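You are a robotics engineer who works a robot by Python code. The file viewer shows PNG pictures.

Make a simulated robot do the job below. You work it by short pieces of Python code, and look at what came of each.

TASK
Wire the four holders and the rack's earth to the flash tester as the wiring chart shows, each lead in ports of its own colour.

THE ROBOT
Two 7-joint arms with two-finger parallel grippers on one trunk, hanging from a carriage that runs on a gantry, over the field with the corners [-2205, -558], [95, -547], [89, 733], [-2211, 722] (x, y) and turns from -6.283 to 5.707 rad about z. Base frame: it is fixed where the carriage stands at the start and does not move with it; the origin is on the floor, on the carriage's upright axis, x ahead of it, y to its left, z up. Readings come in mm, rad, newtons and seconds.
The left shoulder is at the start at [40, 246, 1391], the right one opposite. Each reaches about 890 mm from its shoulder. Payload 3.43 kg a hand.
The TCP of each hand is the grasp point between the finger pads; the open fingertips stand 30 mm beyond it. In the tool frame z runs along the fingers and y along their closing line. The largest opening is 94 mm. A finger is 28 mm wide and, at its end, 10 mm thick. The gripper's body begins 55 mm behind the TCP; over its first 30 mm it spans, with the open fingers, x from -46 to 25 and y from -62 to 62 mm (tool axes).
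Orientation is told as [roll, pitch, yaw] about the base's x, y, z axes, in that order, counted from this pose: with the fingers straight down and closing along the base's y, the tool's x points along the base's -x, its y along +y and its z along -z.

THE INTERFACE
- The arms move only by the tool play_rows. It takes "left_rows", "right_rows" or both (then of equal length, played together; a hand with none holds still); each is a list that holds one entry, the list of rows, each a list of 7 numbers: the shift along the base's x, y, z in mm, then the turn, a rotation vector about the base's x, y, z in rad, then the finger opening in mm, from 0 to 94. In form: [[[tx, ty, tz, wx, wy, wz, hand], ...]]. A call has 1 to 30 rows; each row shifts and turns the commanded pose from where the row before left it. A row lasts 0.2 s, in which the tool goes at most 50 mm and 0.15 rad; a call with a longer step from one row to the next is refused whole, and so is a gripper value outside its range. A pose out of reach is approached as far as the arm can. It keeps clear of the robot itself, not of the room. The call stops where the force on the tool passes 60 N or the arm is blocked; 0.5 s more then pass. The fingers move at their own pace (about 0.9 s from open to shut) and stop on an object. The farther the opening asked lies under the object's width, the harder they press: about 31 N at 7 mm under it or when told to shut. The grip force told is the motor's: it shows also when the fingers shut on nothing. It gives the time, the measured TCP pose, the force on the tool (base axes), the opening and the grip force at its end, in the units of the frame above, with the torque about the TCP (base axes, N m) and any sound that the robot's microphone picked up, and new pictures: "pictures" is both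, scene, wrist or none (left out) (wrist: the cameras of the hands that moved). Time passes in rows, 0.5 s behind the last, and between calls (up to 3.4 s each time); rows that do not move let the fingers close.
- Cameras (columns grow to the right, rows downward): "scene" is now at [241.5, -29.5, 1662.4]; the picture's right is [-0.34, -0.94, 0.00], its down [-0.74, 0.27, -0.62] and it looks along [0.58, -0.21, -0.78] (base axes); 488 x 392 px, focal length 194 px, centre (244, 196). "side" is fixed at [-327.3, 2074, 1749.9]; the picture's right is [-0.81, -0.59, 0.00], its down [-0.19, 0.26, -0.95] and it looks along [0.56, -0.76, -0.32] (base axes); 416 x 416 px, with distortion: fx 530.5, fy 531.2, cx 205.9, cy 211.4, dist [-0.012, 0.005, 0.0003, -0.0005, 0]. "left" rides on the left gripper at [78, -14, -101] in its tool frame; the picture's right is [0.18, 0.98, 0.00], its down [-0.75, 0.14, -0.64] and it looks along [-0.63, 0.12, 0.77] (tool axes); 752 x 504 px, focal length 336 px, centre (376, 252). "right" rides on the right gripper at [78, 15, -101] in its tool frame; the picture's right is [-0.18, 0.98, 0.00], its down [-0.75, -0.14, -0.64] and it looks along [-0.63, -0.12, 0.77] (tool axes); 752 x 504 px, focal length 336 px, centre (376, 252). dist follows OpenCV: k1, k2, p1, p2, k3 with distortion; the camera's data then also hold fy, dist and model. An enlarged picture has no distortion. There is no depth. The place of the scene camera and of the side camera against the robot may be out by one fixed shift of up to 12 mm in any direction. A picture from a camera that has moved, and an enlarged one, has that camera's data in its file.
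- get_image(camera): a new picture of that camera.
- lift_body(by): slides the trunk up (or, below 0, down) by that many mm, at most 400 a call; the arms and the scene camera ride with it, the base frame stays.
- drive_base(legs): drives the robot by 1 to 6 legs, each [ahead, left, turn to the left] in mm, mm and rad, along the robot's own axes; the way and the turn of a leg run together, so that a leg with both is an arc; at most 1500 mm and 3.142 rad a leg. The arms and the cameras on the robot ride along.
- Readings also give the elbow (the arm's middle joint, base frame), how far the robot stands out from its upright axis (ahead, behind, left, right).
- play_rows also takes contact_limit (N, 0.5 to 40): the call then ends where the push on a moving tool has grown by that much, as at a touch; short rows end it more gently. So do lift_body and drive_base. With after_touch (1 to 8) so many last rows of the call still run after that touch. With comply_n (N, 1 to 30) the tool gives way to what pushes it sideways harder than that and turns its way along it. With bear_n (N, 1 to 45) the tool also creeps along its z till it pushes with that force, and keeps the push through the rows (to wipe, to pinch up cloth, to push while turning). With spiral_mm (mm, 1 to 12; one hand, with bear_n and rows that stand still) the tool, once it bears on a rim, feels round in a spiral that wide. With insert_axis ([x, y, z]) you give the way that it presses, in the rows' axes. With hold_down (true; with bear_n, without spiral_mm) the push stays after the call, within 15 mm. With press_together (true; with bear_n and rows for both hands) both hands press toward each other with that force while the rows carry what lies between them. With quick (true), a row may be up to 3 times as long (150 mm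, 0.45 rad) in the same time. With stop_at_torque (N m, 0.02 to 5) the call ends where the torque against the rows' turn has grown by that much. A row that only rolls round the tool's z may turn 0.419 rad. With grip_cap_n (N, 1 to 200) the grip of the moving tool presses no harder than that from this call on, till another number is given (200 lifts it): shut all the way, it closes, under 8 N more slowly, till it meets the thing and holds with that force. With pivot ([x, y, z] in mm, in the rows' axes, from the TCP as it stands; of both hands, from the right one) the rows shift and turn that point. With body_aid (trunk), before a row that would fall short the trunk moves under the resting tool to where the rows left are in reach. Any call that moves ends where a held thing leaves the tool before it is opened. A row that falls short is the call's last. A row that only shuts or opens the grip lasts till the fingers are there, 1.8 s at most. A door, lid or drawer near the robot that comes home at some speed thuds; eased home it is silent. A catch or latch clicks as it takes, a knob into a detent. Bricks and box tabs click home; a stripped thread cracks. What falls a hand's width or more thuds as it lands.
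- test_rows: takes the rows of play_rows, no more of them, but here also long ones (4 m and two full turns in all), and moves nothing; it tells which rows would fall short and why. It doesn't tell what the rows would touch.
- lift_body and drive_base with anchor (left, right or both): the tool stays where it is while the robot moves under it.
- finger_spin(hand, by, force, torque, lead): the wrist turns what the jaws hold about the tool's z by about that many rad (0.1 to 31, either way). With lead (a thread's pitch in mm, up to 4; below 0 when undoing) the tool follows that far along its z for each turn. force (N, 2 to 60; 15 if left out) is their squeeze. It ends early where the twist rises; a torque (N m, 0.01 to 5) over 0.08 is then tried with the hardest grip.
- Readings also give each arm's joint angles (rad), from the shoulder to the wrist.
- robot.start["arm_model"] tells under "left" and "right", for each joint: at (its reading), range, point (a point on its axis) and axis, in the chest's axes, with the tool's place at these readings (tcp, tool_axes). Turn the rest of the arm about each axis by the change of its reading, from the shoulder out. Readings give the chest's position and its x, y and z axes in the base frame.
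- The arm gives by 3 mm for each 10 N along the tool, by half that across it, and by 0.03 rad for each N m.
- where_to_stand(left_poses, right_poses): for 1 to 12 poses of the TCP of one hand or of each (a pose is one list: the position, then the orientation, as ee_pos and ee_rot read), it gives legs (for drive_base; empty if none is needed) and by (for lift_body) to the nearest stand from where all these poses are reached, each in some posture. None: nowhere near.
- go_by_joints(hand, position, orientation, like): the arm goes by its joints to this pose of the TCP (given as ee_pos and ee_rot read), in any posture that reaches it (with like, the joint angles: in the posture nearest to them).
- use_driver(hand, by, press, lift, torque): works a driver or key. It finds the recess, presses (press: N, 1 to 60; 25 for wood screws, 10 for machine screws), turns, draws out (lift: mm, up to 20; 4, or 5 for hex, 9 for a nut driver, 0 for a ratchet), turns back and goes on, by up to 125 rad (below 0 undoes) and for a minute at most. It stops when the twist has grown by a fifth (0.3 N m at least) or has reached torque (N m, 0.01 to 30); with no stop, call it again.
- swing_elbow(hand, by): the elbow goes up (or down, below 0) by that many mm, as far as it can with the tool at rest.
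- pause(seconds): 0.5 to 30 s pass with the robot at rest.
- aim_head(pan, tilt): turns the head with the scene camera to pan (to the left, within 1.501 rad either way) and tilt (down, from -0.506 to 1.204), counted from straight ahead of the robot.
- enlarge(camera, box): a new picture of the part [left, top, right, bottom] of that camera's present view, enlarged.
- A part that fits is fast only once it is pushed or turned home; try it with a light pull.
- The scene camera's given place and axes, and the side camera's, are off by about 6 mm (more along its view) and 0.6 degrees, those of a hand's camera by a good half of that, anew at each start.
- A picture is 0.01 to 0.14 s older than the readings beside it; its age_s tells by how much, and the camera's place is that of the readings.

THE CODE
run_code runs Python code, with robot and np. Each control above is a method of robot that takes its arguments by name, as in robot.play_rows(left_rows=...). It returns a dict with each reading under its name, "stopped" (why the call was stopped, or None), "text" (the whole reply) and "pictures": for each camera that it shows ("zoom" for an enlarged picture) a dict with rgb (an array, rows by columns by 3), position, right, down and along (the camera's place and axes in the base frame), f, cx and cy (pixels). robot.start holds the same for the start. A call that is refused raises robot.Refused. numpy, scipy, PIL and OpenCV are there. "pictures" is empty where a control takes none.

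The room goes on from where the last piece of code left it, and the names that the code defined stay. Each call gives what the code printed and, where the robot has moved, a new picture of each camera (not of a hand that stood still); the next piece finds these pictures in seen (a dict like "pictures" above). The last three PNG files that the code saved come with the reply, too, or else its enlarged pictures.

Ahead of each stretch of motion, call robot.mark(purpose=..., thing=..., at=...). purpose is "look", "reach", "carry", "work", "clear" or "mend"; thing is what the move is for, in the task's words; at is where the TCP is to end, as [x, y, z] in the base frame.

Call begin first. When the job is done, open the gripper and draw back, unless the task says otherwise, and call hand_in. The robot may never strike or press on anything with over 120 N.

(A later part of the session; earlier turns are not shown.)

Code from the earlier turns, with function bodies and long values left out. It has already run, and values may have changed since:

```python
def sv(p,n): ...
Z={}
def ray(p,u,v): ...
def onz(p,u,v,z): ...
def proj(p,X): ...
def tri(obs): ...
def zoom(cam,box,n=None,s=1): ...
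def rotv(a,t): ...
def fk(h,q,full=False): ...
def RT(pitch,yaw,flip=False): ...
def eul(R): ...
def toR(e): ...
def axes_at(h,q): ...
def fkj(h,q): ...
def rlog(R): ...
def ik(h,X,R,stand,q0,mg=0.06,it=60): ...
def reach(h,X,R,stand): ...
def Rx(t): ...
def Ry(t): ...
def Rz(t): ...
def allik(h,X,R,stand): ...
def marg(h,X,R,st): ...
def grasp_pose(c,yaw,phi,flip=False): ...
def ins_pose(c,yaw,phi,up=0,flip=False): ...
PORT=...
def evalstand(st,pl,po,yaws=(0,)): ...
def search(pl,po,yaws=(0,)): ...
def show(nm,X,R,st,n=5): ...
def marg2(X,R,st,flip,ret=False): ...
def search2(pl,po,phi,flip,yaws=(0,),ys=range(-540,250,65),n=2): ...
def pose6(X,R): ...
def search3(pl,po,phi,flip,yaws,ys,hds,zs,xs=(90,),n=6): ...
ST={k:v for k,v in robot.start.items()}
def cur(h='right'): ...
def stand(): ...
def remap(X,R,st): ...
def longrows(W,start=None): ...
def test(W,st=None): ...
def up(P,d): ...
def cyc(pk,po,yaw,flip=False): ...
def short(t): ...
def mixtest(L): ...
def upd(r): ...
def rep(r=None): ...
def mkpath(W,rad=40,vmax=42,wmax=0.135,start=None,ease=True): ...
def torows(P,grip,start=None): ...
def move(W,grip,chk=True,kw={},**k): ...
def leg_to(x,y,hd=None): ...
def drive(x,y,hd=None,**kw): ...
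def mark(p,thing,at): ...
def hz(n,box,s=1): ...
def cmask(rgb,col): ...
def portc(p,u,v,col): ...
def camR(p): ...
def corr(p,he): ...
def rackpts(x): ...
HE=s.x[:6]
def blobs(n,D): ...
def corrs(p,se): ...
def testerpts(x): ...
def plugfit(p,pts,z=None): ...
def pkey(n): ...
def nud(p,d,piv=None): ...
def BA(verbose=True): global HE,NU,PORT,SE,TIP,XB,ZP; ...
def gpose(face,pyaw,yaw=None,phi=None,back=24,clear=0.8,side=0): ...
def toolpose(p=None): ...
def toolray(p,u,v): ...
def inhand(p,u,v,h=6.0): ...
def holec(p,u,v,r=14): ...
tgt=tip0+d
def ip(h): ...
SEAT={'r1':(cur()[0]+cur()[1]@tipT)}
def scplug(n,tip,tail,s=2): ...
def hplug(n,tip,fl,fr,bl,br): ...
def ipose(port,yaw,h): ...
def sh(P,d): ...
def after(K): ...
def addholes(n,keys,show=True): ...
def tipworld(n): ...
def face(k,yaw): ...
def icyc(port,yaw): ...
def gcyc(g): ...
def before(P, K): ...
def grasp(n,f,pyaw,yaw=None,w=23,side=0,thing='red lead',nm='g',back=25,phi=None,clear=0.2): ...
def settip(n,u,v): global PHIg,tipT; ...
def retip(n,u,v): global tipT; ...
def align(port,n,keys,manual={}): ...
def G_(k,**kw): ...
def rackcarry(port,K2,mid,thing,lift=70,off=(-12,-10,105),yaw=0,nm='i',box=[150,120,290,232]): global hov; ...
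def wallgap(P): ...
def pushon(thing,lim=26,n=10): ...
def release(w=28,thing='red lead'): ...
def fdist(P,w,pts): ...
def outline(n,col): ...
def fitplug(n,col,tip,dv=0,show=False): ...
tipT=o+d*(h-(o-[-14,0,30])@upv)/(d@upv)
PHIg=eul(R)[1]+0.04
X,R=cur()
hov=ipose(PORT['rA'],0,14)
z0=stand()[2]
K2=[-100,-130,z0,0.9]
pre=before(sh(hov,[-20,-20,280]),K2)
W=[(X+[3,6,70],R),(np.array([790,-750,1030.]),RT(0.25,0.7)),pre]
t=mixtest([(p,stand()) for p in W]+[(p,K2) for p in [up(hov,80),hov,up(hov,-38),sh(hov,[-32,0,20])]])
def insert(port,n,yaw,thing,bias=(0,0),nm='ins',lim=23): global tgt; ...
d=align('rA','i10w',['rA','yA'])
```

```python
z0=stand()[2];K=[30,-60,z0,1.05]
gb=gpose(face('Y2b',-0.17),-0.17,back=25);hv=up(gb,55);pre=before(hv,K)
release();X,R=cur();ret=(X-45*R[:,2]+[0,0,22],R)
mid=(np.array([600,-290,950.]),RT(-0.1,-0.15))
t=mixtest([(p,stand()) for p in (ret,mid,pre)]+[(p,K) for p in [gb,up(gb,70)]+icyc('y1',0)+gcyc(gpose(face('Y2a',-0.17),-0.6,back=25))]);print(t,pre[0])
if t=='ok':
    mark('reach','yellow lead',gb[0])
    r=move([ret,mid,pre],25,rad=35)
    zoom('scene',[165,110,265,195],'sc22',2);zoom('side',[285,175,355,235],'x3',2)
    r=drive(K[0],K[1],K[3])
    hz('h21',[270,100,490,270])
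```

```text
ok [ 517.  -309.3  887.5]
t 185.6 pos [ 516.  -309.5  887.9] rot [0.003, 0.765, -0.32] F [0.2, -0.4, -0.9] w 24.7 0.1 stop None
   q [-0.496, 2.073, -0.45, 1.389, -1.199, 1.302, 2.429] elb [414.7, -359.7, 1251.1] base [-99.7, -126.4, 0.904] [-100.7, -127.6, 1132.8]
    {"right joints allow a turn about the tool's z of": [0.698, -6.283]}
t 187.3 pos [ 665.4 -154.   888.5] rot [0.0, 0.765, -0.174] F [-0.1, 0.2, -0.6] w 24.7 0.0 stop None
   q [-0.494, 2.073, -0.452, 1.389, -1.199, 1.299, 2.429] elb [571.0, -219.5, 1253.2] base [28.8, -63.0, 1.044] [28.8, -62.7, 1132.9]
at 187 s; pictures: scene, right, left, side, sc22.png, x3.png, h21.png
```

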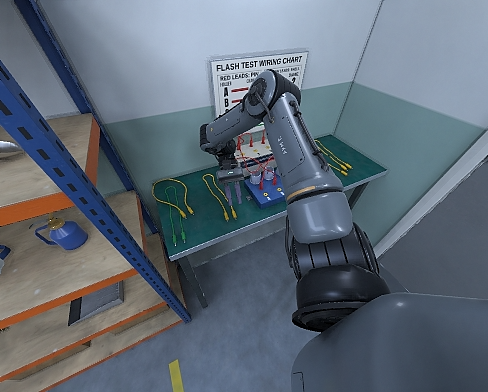

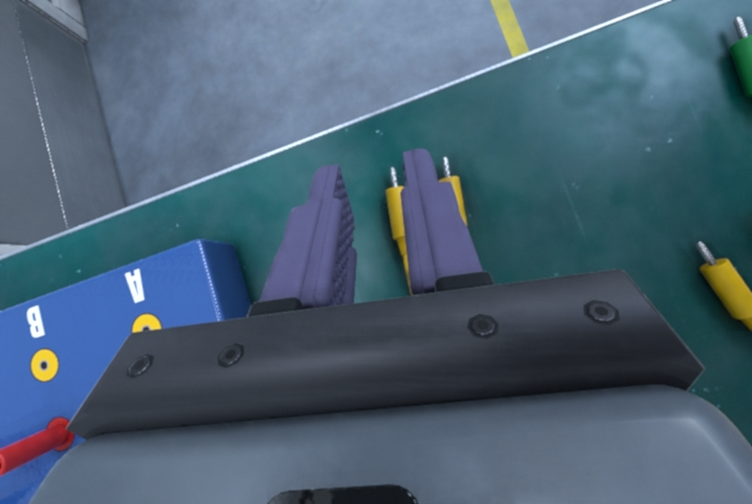

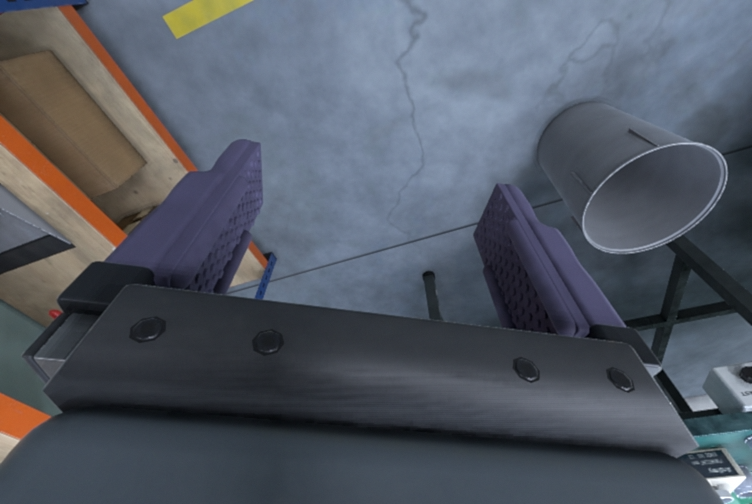

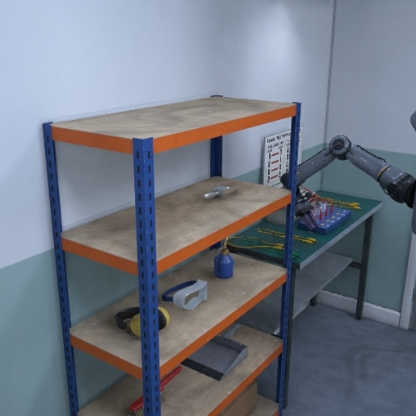

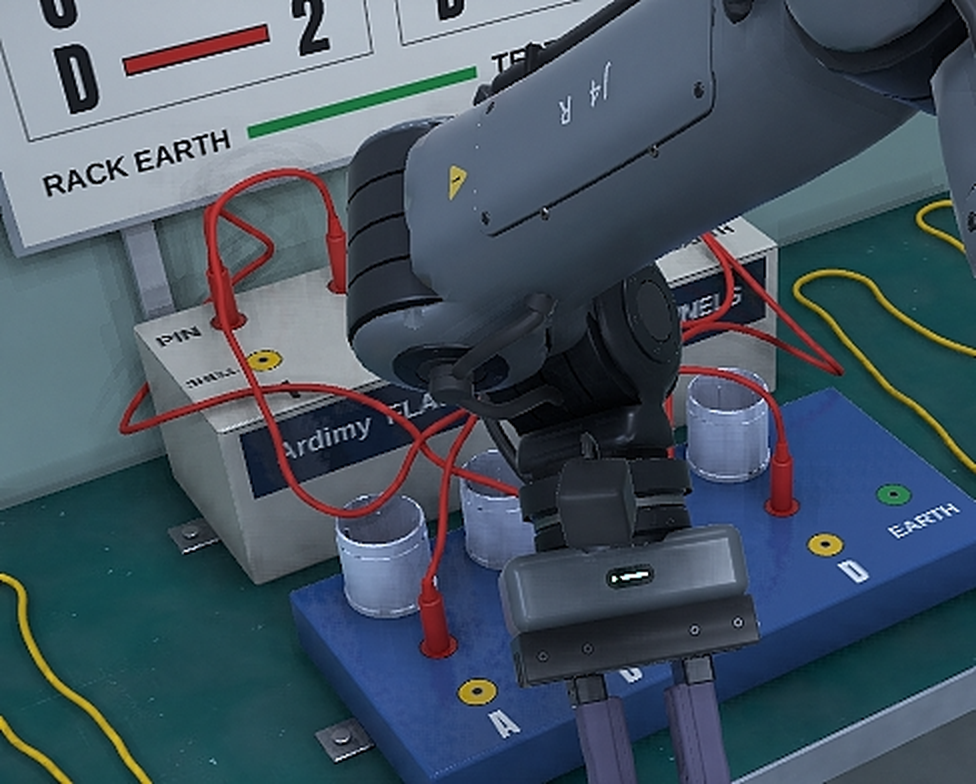

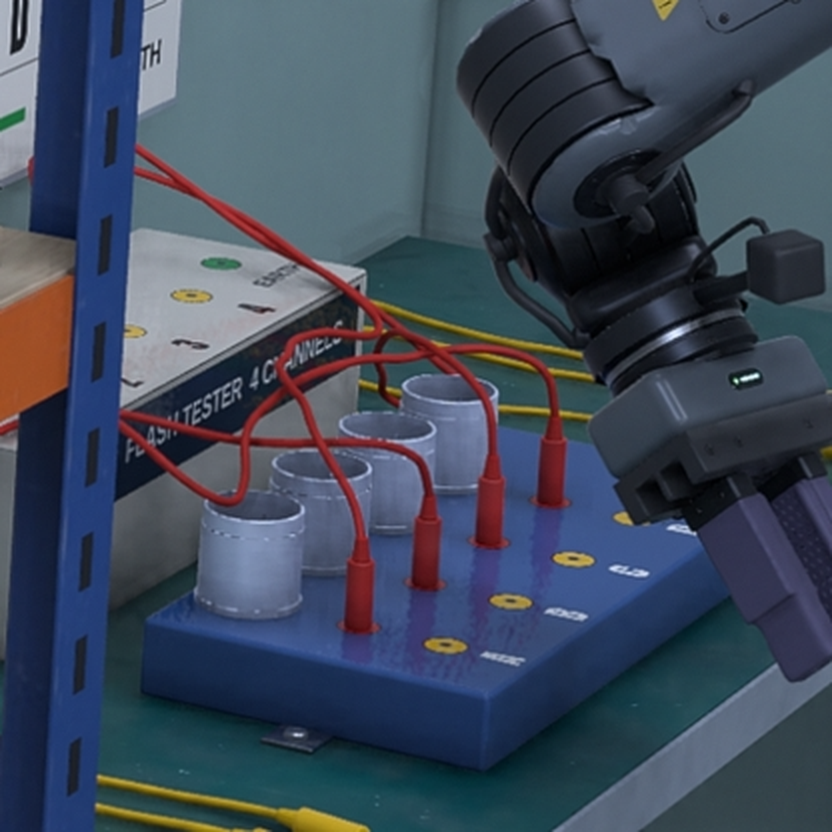

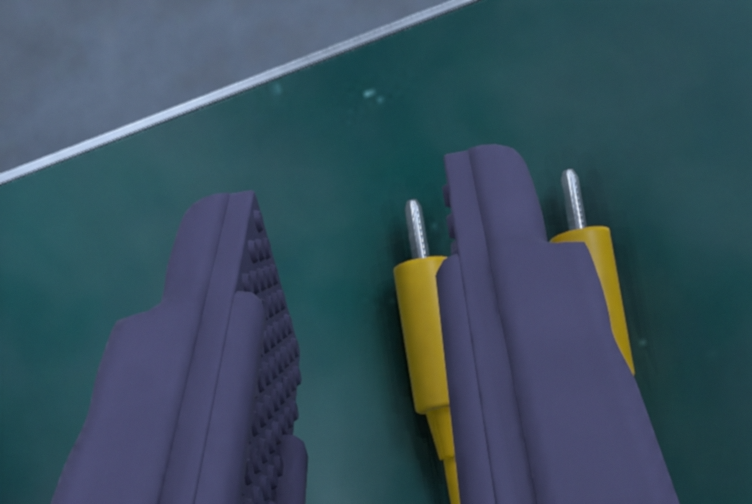

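```python
def curve3(n1,c1,n2,c2,s1=2,s2=2):
    q1=corrs(Z[n1],SE) if not n1.startswith('H') else corr(Z[n1],HE);q2=corrs(Z[n2],SE) if not n2.startswith('H') else corr(Z[n2],HE)
    c2=np.array(c2,float)/s2;dense=np.concatenate([np.linspace(c2[i],c2[i+1],30) for i in range(len(c2)-1)]);out=[]
    for u,v in c1:
        b=min(((sum(tri([(q1,u/s1,v/s1),(q2,*w)])[1]),i) for i,w in enumerate(dense)));out.append(np.r_[tri([(q1,u/s1,v/s1),(q2,*dense[b[1]])])[0],b[0]])
    return np.array(out)
print(curve3('sc18',[(220,250),(150,275),(122,320),(120,380),(120,450),(138,510),(150,600),(210,636)],'sc22',[(335,220),(320,182),(285,172),(240,186),(213,215),(213,270),(228,330),(258,395),(278,455),(305,497),(350,515),(395,490)]))
p=corr(Z['h21'],HE);a=plugfit(p,[(413,199),(394,267),(416,412)]);pyaw=np.arctan2(*(a[2]-a[1])[1::-1]);f=a[0]+13.7*np.array([np.cos(pyaw),np.sin(pyaw),0]);print(f,pyaw,(a[1]-f)@Rz(pyaw))
grasp('h21',f,pyaw,w=23,side=-0.5,nm='h22',clear=0.3,thing='yellow lead');
```

```text
[[ 943.4 -346.6  969.7    0. ]
 [ 926.6 -316.   978.5    2. ]
 [ 832.5 -311.8 1025.2    0. ]
 [ 895.8 -284.7  949.2    0. ]
 [ 857.9 -275.4  939.6    0.2]
 [ 829.  -273.1  925.6    0.4]
 [ 785.  -265.6  912.1    0.4]
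 [ 770.4 -279.1  889.7    0.2]]
[ 632.8 -142.9  806.5] -0.16855802008698223 [-0.4 -6.   0. ]
t 190.2 pos [ 666.2 -148.7  831. ] rot [-0.001, 0.767, -0.165] F [0.3, 0.0, 0.3] w 22.7 0.0 stop None
   q [-0.7, 1.993, -0.284, 1.325, -1.098, 1.243, 2.503] elb [585.0, -212.8, 1215.6] base [29.2, -62.8, 1.046] [28.6, -62.9, 1132.9]
    {"right joints allow a turn about the tool's z of": [0.698, -6.283]}
corner [ 655.6 -147.   799.7]
t 191.0 pos [ 666.3 -148.7  831.1] rot [-0.001, 0.767, -0.165] F [-0.2, -0.5, 0.8] w 10.1 30.8 stop None
   q [-0.7, 1.993, -0.284, 1.325, -1.098, 1.243, 2.503] elb [585.0, -212.8, 1215.6] base [29.2, -62.8, 1.046] [28.5, -62.9, 1132.9]
    {'left_mean force': [0.08, 0.15, -0.04], 'right_mean force': [0.0, -0.01, 0.36], "right joints allow a turn about the tool's z of": [0.698, -6.283]}
corner [ 656.3 -146.8  800.2]
at 191 s; pictures: scene, right, side, h22.png
```

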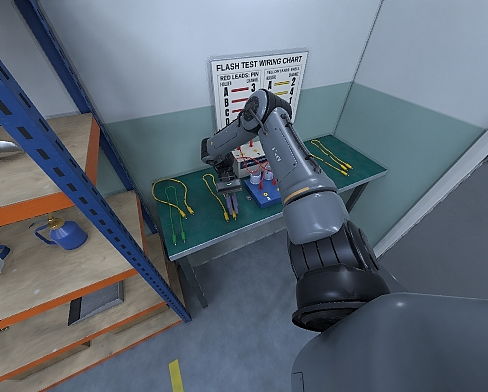

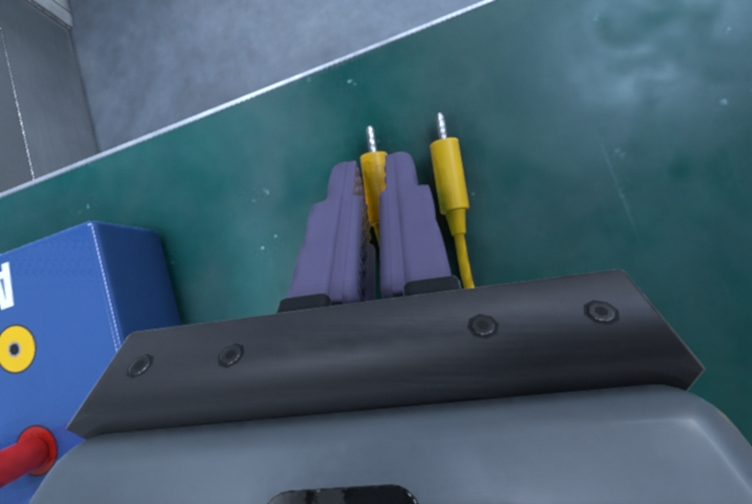

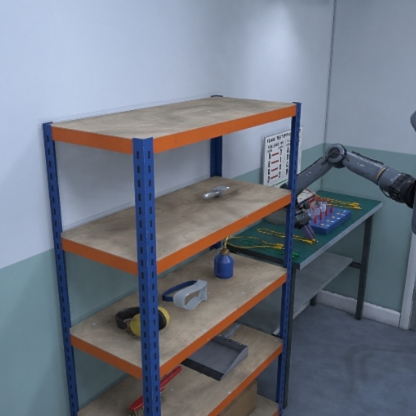

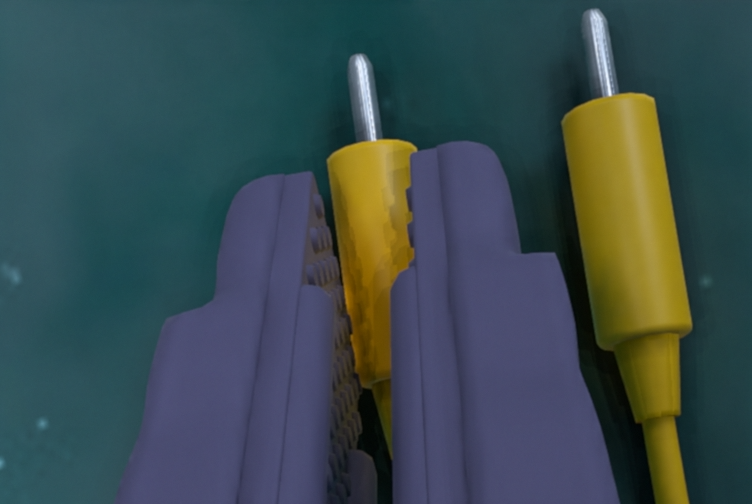

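```python
settip('h22',358,53)
X,R=cur();hov=ipose(PORT['y1'],0,11)
W=[(X+[5,0,70],R),(np.array([760,-210,1000.]),RT(0.1,-0.08)),sh(hov,[-10,-20,95]),sh(hov,[0,-20,2]),hov]
t=test(W+[up(hov,-36)]);print(t)
if 'every' in t:
    mark('carry','yellow lead',up(hov,-25)[0])
    P=mkpath(W[:3]+[sh(hov,[0,-20,18])],rad=30,ease=True)+[sh(hov,d_) for d_ in ([0,-19,8],[0,-15,2],[0,-9,0],[0,-3,0],[0,0,0])]
    r=upd(robot.play_rows(right_rows=[torows(P,0)]));rep(r)
    hz('i11',[300,30,450,180]);hz('i11w',[150,0,550,268]);zoom('scene',[175,115,305,225],'sc23',2)
```

```text
tipT [18.7  0.4 53.2] h 6.0 phi 0.767
every row is in reach
t 195.7 pos [ 866.9 -298.6  961.8] rot [0.006, -0.8, -0.001] F [-0.9, 0.2, 0.9] w 10.1 30.8 stop None
   q [0.787, 2.253, -1.356, 1.745, -0.459, -0.162, 2.332] elb [439.5, -403.9, 1273.6] base [29.2, -62.8, 1.046] [28.3, -62.8, 1133.2]
    {"right joints allow a turn about the tool's z of": [0.873, -6.283]}
at 196 s; pictures: scene, right, side, i11.png, i11w.png, sc23.png
```

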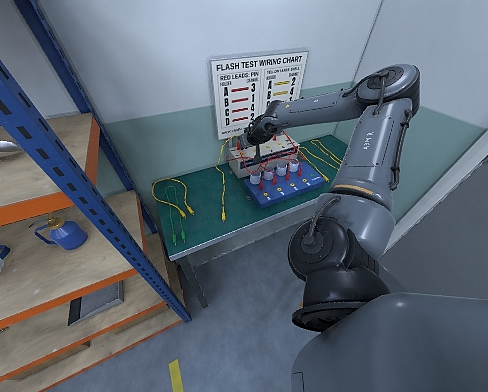

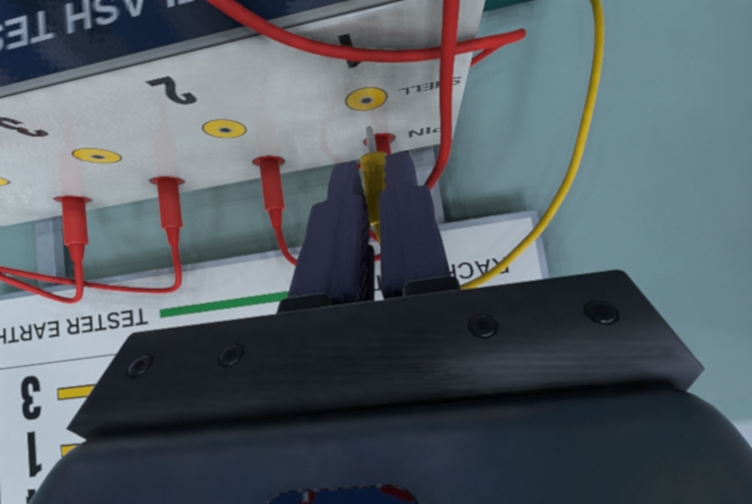

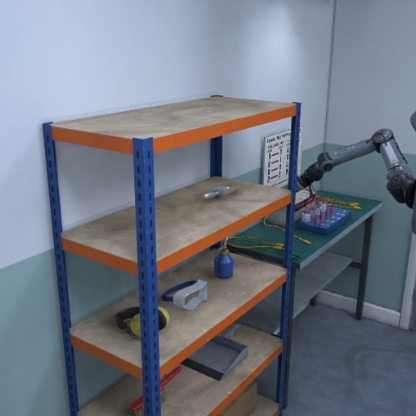

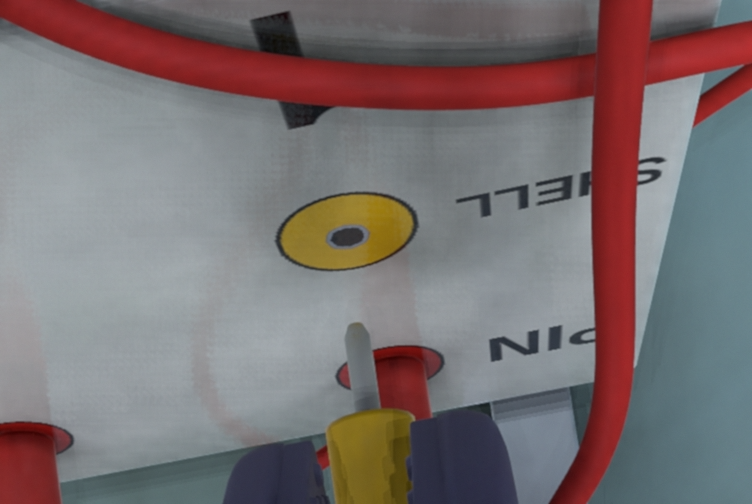

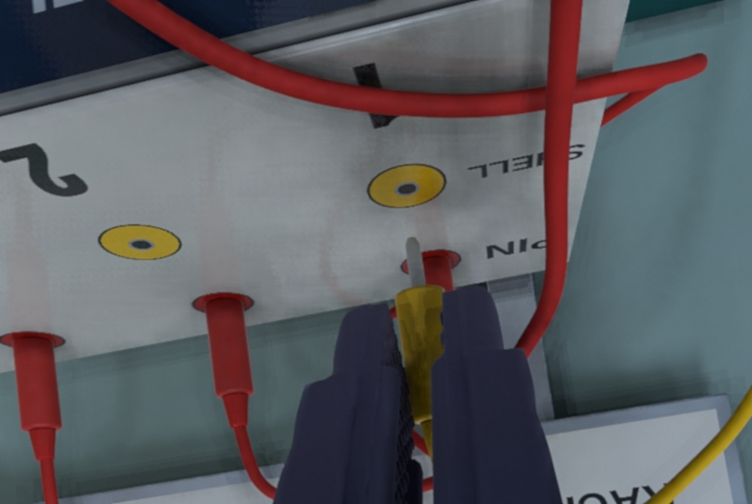

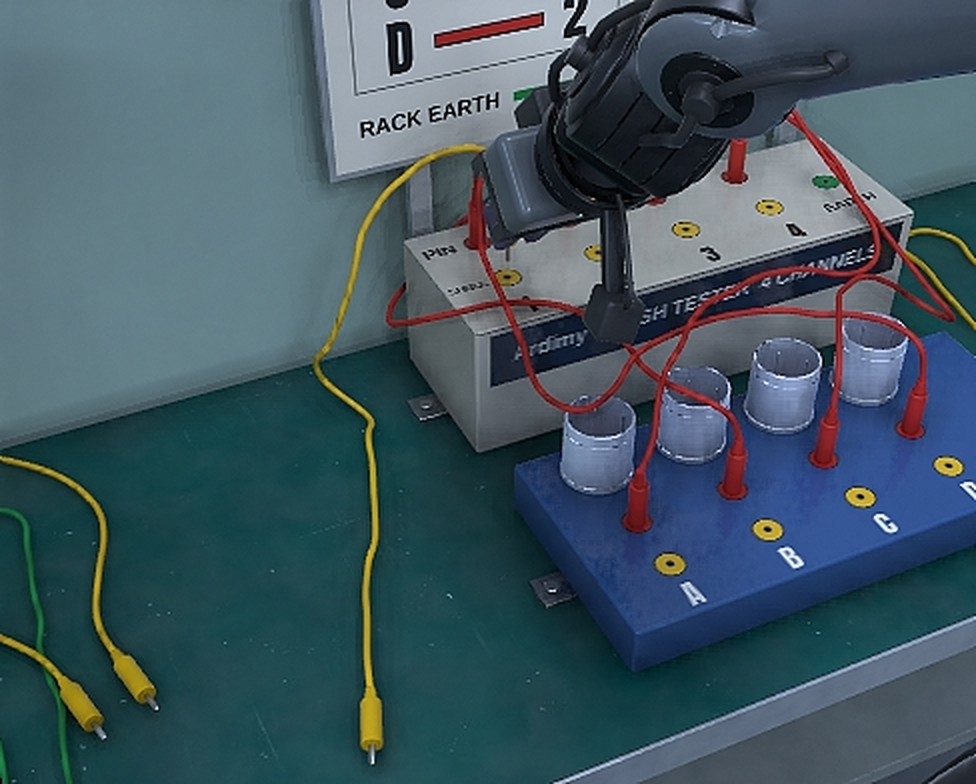

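```python
retip('i11',357,322)
d=align('y1','i11w',['y1','y2'])
if np.linalg.norm(d[:2])<3: r=insert('y1','i11w',0,'yellow lead');zoom('scene',[175,170,265,240],'sc24',2)
```

```text
tip shift [-0.0, -0.14, -0.0]
i11w y1 [407.  187.5] off mm [0.5 0.2]
i11w y2 [140.9 243.2] off mm [-0.3  0.3]
nu [ 0.6 -0.3 -0.5 -0.1  0.3  0.2] res [-0.2 -0.   0.2 -0. ] d [ -0.4   0.3 -12. ]
t 199.9 pos [ 867.2 -297.6  935.7] rot [0.009, -0.822, -0.007] F [1.7, 1.6, 2.1] w 10.1 31.6 stop stopped in row 19 (right hand): the force on the tool changed by as much as was asked; the commanded pose now lies on the row's line, as far along as the tool got
   q [0.806, 2.22, -1.433, 1.756, -0.386, -0.229, 2.323] elb [447.3, -407.1, 1260.8] base [31.9, -59.3, 1.051] [29.7, -62.9, 1132.0]
tip-port [  1.8   0.7 -13.5] heard snap
at 200 s; pictures: scene, right, side, ins.png, sc24.png
```

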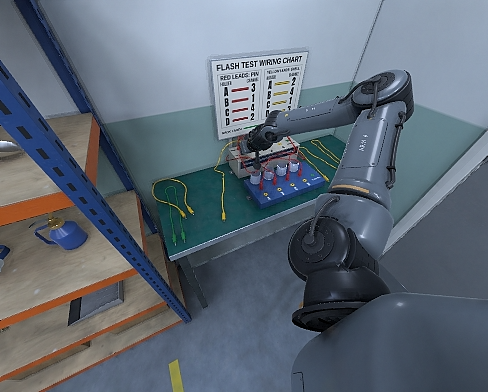

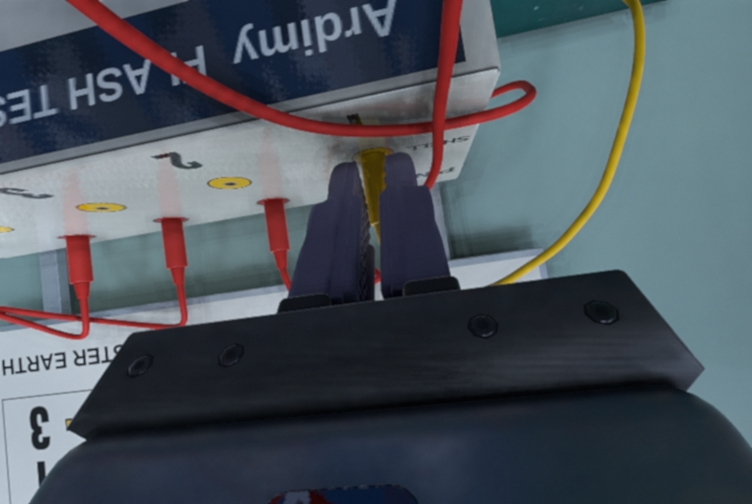

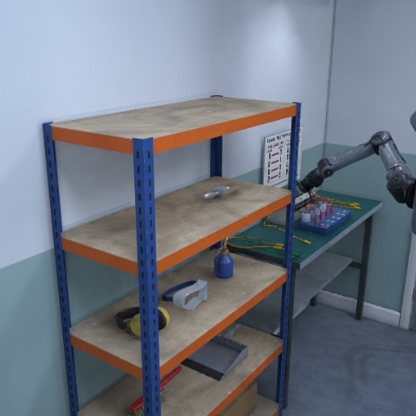

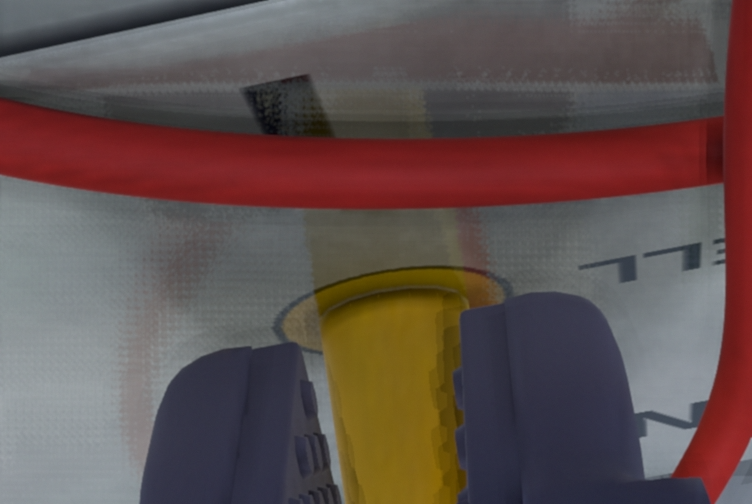

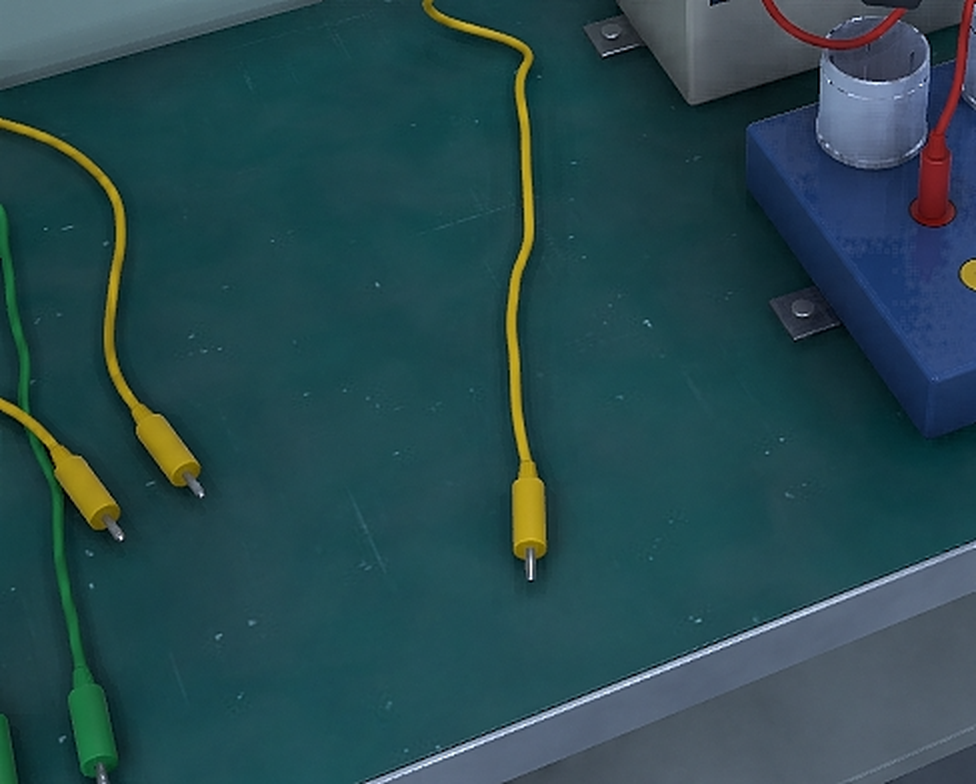

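```python
def tosecond(f,pyaw,mid,thing,nm,w=26,yaw=None,hover=35,top=95):
    g=gpose(f,pyaw,yaw,back=25);print(f,pyaw)
    release(24,thing);X,R=cur()
    W=[(X-42*R[:,2]+[0,0,42],R)]+mid+[up(g,top),up(g,hover)]
    t=test(W+[g]);print(t)
    if 'every' in t:
        mark('reach',thing,g[0]);move(W,w,rad=28);hz(nm,[270,100,490,270])
f,pyaw=scplug('sc24',(531,581),(528,482))
tosecond(f,pyaw,[(np.array([745,-205,1020.]),RT(0.0,-0.15))],'yellow lead','h23')
zoom('side',[285,175,355,235],'x3',2);
```

```text
[640.6 -98.4 806.5] -0.3494624129047156
every row is in reach
t 204.4 pos [ 676.3 -109.8  867.9] rot [-0.005, 0.764, -0.354] F [-0.3, 0.3, -0.8] w 26.3 0.0 stop None
   q [-0.475, 1.963, -0.314, 1.363, -1.141, 1.239, 2.726] elb [577.5, -241.3, 1226.1] base [31.7, -59.3, 1.051] [29.9, -60.9, 1132.4]
    {"right joints allow a turn about the tool's z of": [0.349, -6.283]}
at 204 s; pictures: scene, right, side, h23.png, x3.png
```

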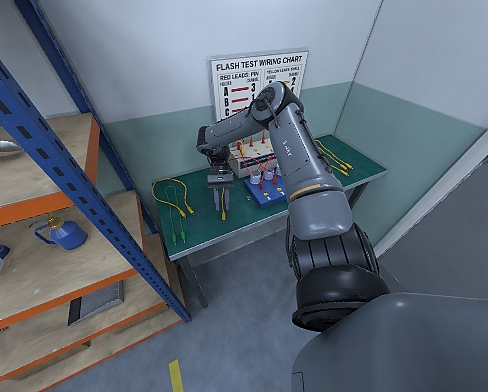

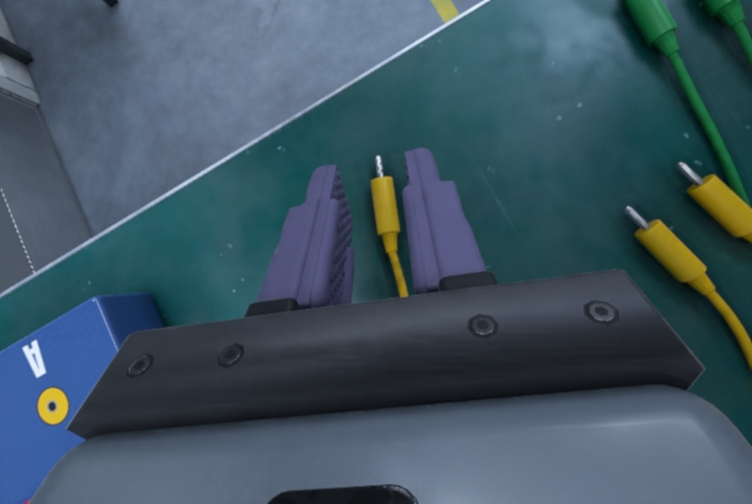

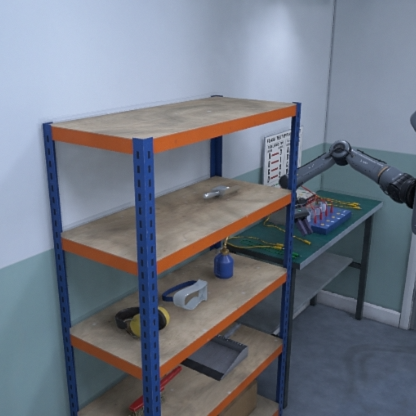

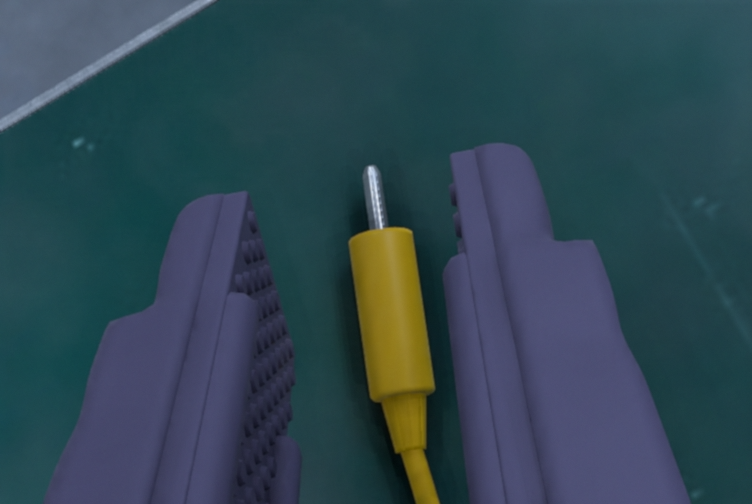

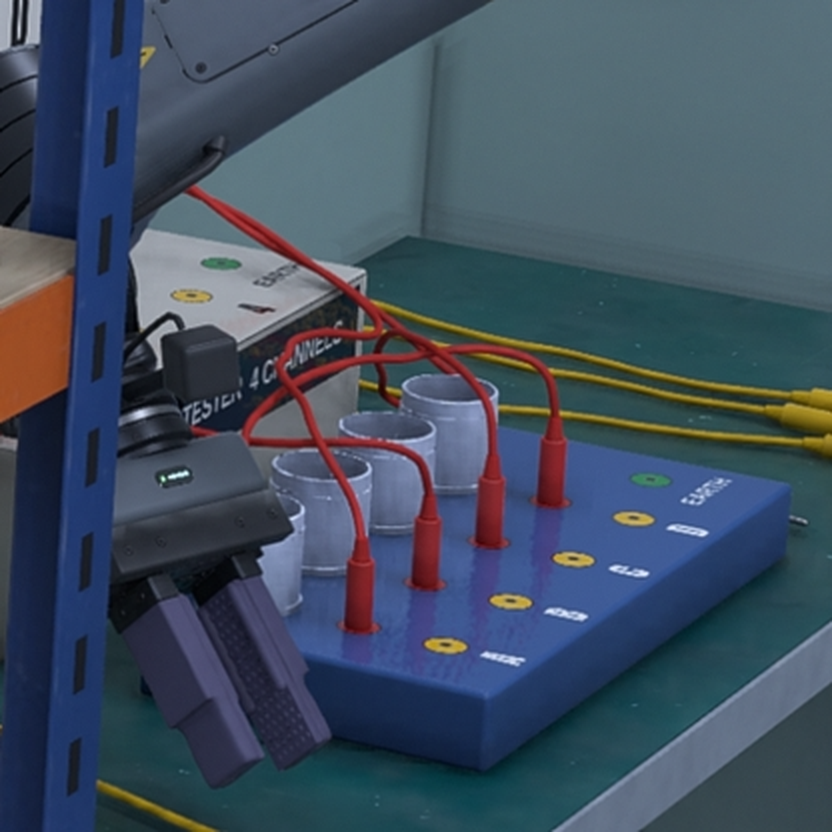

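```python
f,pyaw=hplug('h23',(372,165),(349,240),(413,231),(370,397),(435,390))
grasp('h23',f,pyaw,w=24,nm='h24',clear=0.3,thing='yellow lead');
X,R=cur();z0=stand()[2]
settip('h24',358,54);hov=ipose(PORT['yC'],0,14)
for K2 in ([-140,-100,z0,0.9],[-120,-80,z0,0.85],[-150,-180,z0,1.0],[-100,-100,z0,0.8]):
    pre=before(sh(hov,[-5,5,115]),K2);W=[(X+[5,0,70],R),(np.array([745,-150,985.]),RT(0.1,-0.1)),pre]
    print(K2,pre[0],mixtest([(p,stand()) for p in W]+[(p,K2) for p in [hov,up(hov,-42),sh(hov,[-32,0,20])]]))
```

```text
pin 13.5 body 29.8 dia 12.0 yaw -0.361 [640.4 -97.6 806.5]
t 206.5 pos [ 675.4 -110.7  832.7] rot [-0.005, 0.769, -0.363] F [0.0, -0.2, -0.4] w 24.5 0.1 stop None
   q [-0.595, 1.909, -0.227, 1.333, -1.072, 1.199, 2.77] elb [583.9, -240.9, 1202.5] base [31.8, -59.3, 1.051] [29.8, -60.9, 1132.4]
    {"right joints allow a turn about the tool's z of": [0.524, -6.283]}
corner [ 665.2 -107.   801.4]
t 207.3 pos [ 675.2 -110.5  830.6] rot [0.006, 0.767, -0.356] F [0.2, 0.7, -0.9] w 10.5 31.1 stop None
   q [-0.585, 1.904, -0.234, 1.333, -1.072, 1.197, 2.763] elb [580.9, -242.3, 1200.9] base [31.7, -59.3, 1.051] [29.9, -60.9, 1132.4]
    {'left_mean force': [0.08, 0.11, -0.07], 'right_mean force': [-0.05, -0.15, -0.1], "right joints allow a turn about the tool's z of": [0.524, -6.283]}
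corner [ 665.3 -106.9  799.9]
tipT [18.6  0.4 53.1] h 6.0 phi 0.767
[-140, -100, 1132.4, 0.9] [ 848.9 -271.2 1014.2] ok
[-120, -80, 1132.4, 0.85] [ 842.8 -253.6 1014.2] ok
[-150, -180, 1132.4, 1.0] [ 829.7 -271.5 1014.2] ok
[-100, -100, 1132.4, 0.8] [ 827.1 -198.3 1014.2] ok
at 207 s; pictures: scene, right, side, h24.png
```

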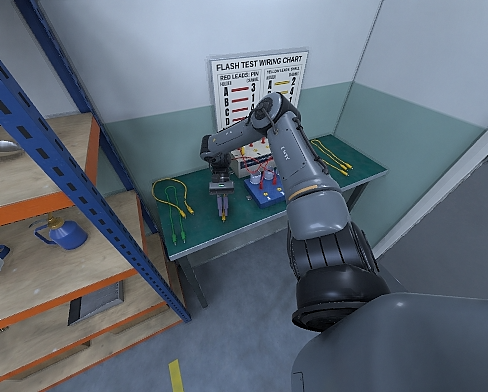

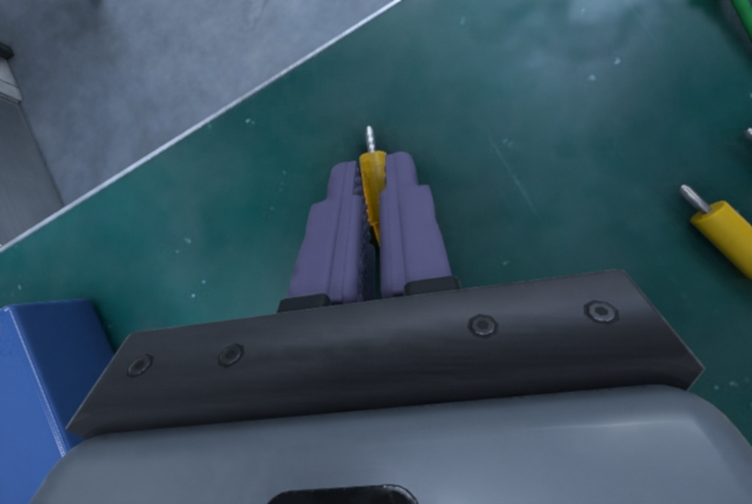

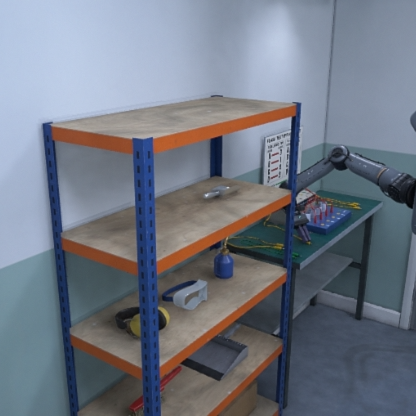

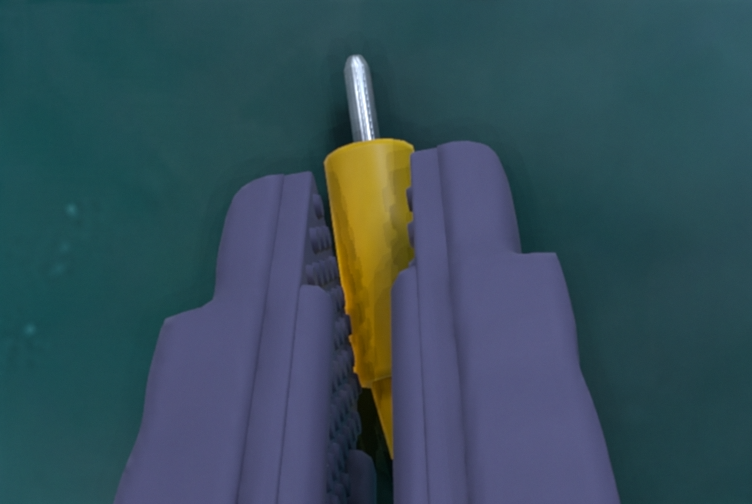

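```python
settip('h24',356,54)
rackcarry('yC',[-100,-110,z0,0.82],[(np.array([745,-140,985.]),RT(0.1,-0.1))],'yellow lead',off=(-5,5,125),nm='i12',box=[130,110,270,222])
```

```text
tipT [18.6  0.1 53.1] h 6.0 phi 0.767
[ 821.8 -204.3 1024.3] ok
t 210.8 pos [ 821.6 -204.2 1024.6] rot [-0.006, -0.802, 0.226] F [0.1, -0.3, 0.6] w 10.4 30.6 stop None
   q [0.707, 2.375, -1.124, 1.969, -0.517, -0.099, 2.339] elb [414.7, -395.5, 1312.9] base [31.8, -59.3, 1.051] [28.4, -62.1, 1134.1]
    {"right joints allow a turn about the tool's z of": [0.873, -5.585]}
t 212.7 pos [ 637.3 -429.5 1026.2] rot [-0.005, -0.8, -0.004] F [0.7, -1.2, 0.1] w 10.4 31.2 stop None
   q [0.707, 2.375, -1.124, 1.969, -0.518, -0.099, 2.34] elb [197.9, -526.4, 1315.3] base [-101.7, -110.0, 0.818] [-101.1, -110.5, 1133.0]
t 214.3 pos [ 643.  -437.9  898. ] rot [0.003, -0.804, 0.001] F [0.0, -0.5, 0.3] w 10.4 30.9 stop None
   q [0.747, 2.173, -1.436, 1.908, -0.251, -0.278, 2.217] elb [246.1, -533.0, 1256.9] base [-102.0, -110.1, 0.818] [-101.7, -112.0, 1133.1]
    {"right joints allow a turn about the tool's z of": [0.873, -5.934]}
at 214 s; pictures: scene, right, left, side, i12.png, i12w.png, i12s.png
```

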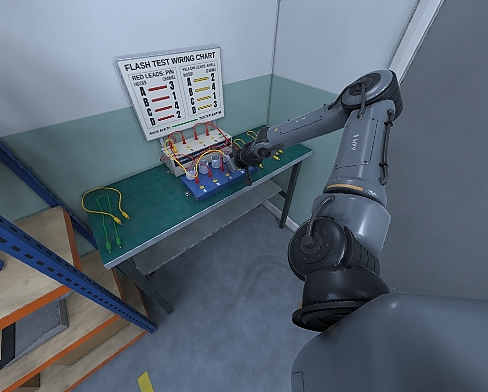

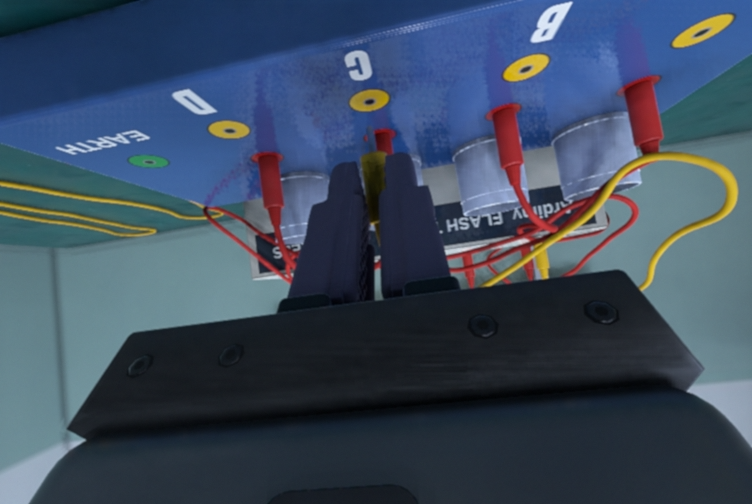

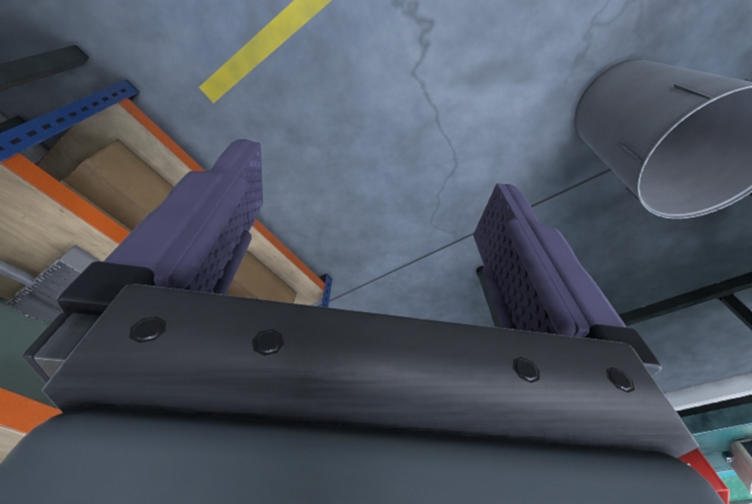

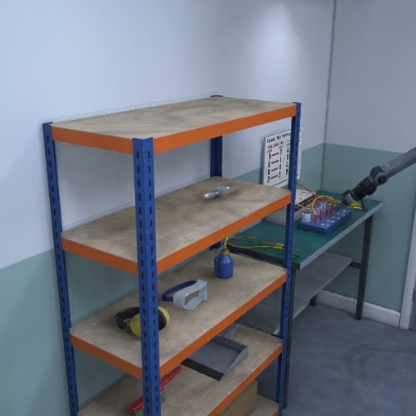

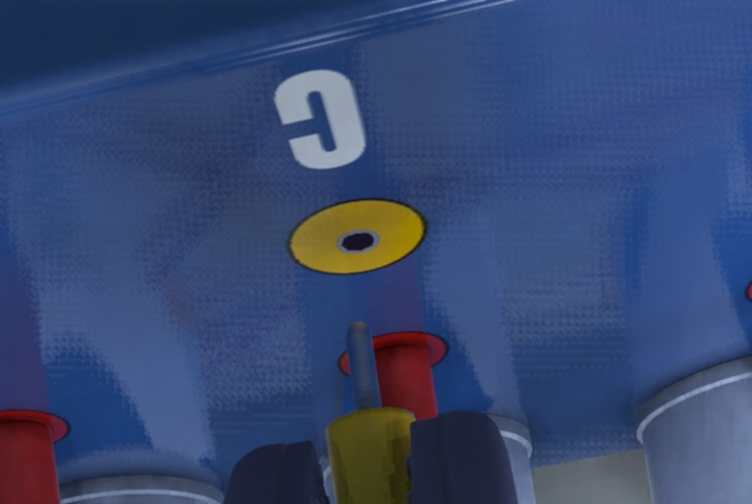

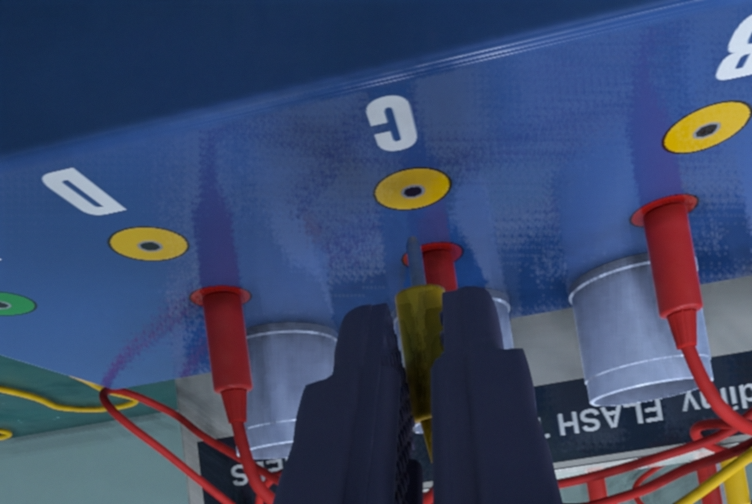

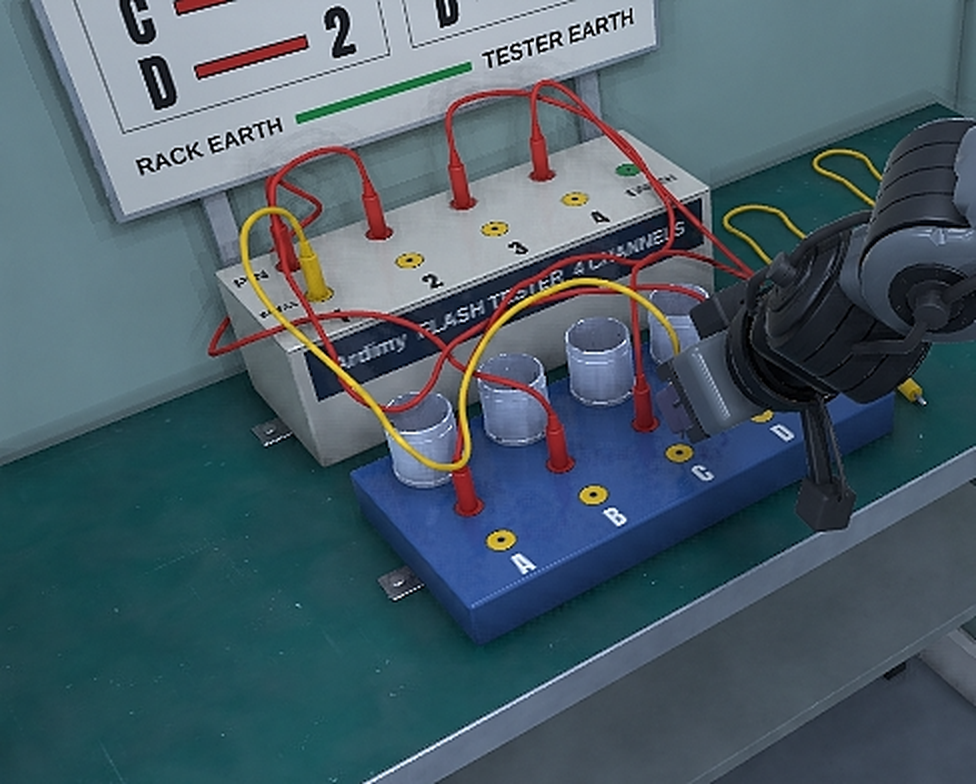

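```python
retip('i12',357,322)
d=align('yC','i12w',['yC','yD','yB'])
if np.linalg.norm(d[:2])<3: r=insert('yC','i12w',0,'yellow lead')
zoom('scene',[70,170,170,262],'sc25',2)
```

```text
tip shift [0.06, 0.15, 0.06]
i12w yC [412.5 190.3] off mm [0.4 0.3]
i12w yD [149.4 244.7] off mm [0.3 0.1]
i12w yB [705.8 129.1] off mm [0.5 0.4]
nu [ 0.  -0.2 -0.3 -1.   0.4  0.1] res [-0.  -0.   0.   0.1 -0.  -0. ] d [  1.1   1.5 -11.9]
t 218.6 pos [ 644.6 -435.4  870.5] rot [-0.002, -0.815, 0.004] F [-0.2, -0.7, 2.7] w 10.4 31.2 stop stopped in row 19 (right hand): the force on the tool changed by as much as was asked; the commanded pose now lies on the row's line, as far along as the tool got
   q [0.745, 2.121, -1.496, 1.887, -0.182, -0.323, 2.194] elb [258.1, -531.6, 1245.9] base [-101.9, -110.1, 0.818] [-101.4, -112.1, 1132.9]
tip-port [  1.    0.8 -15.4] heard snap
at 219 s; pictures: scene, right, side, ins.png, sc25.png
```

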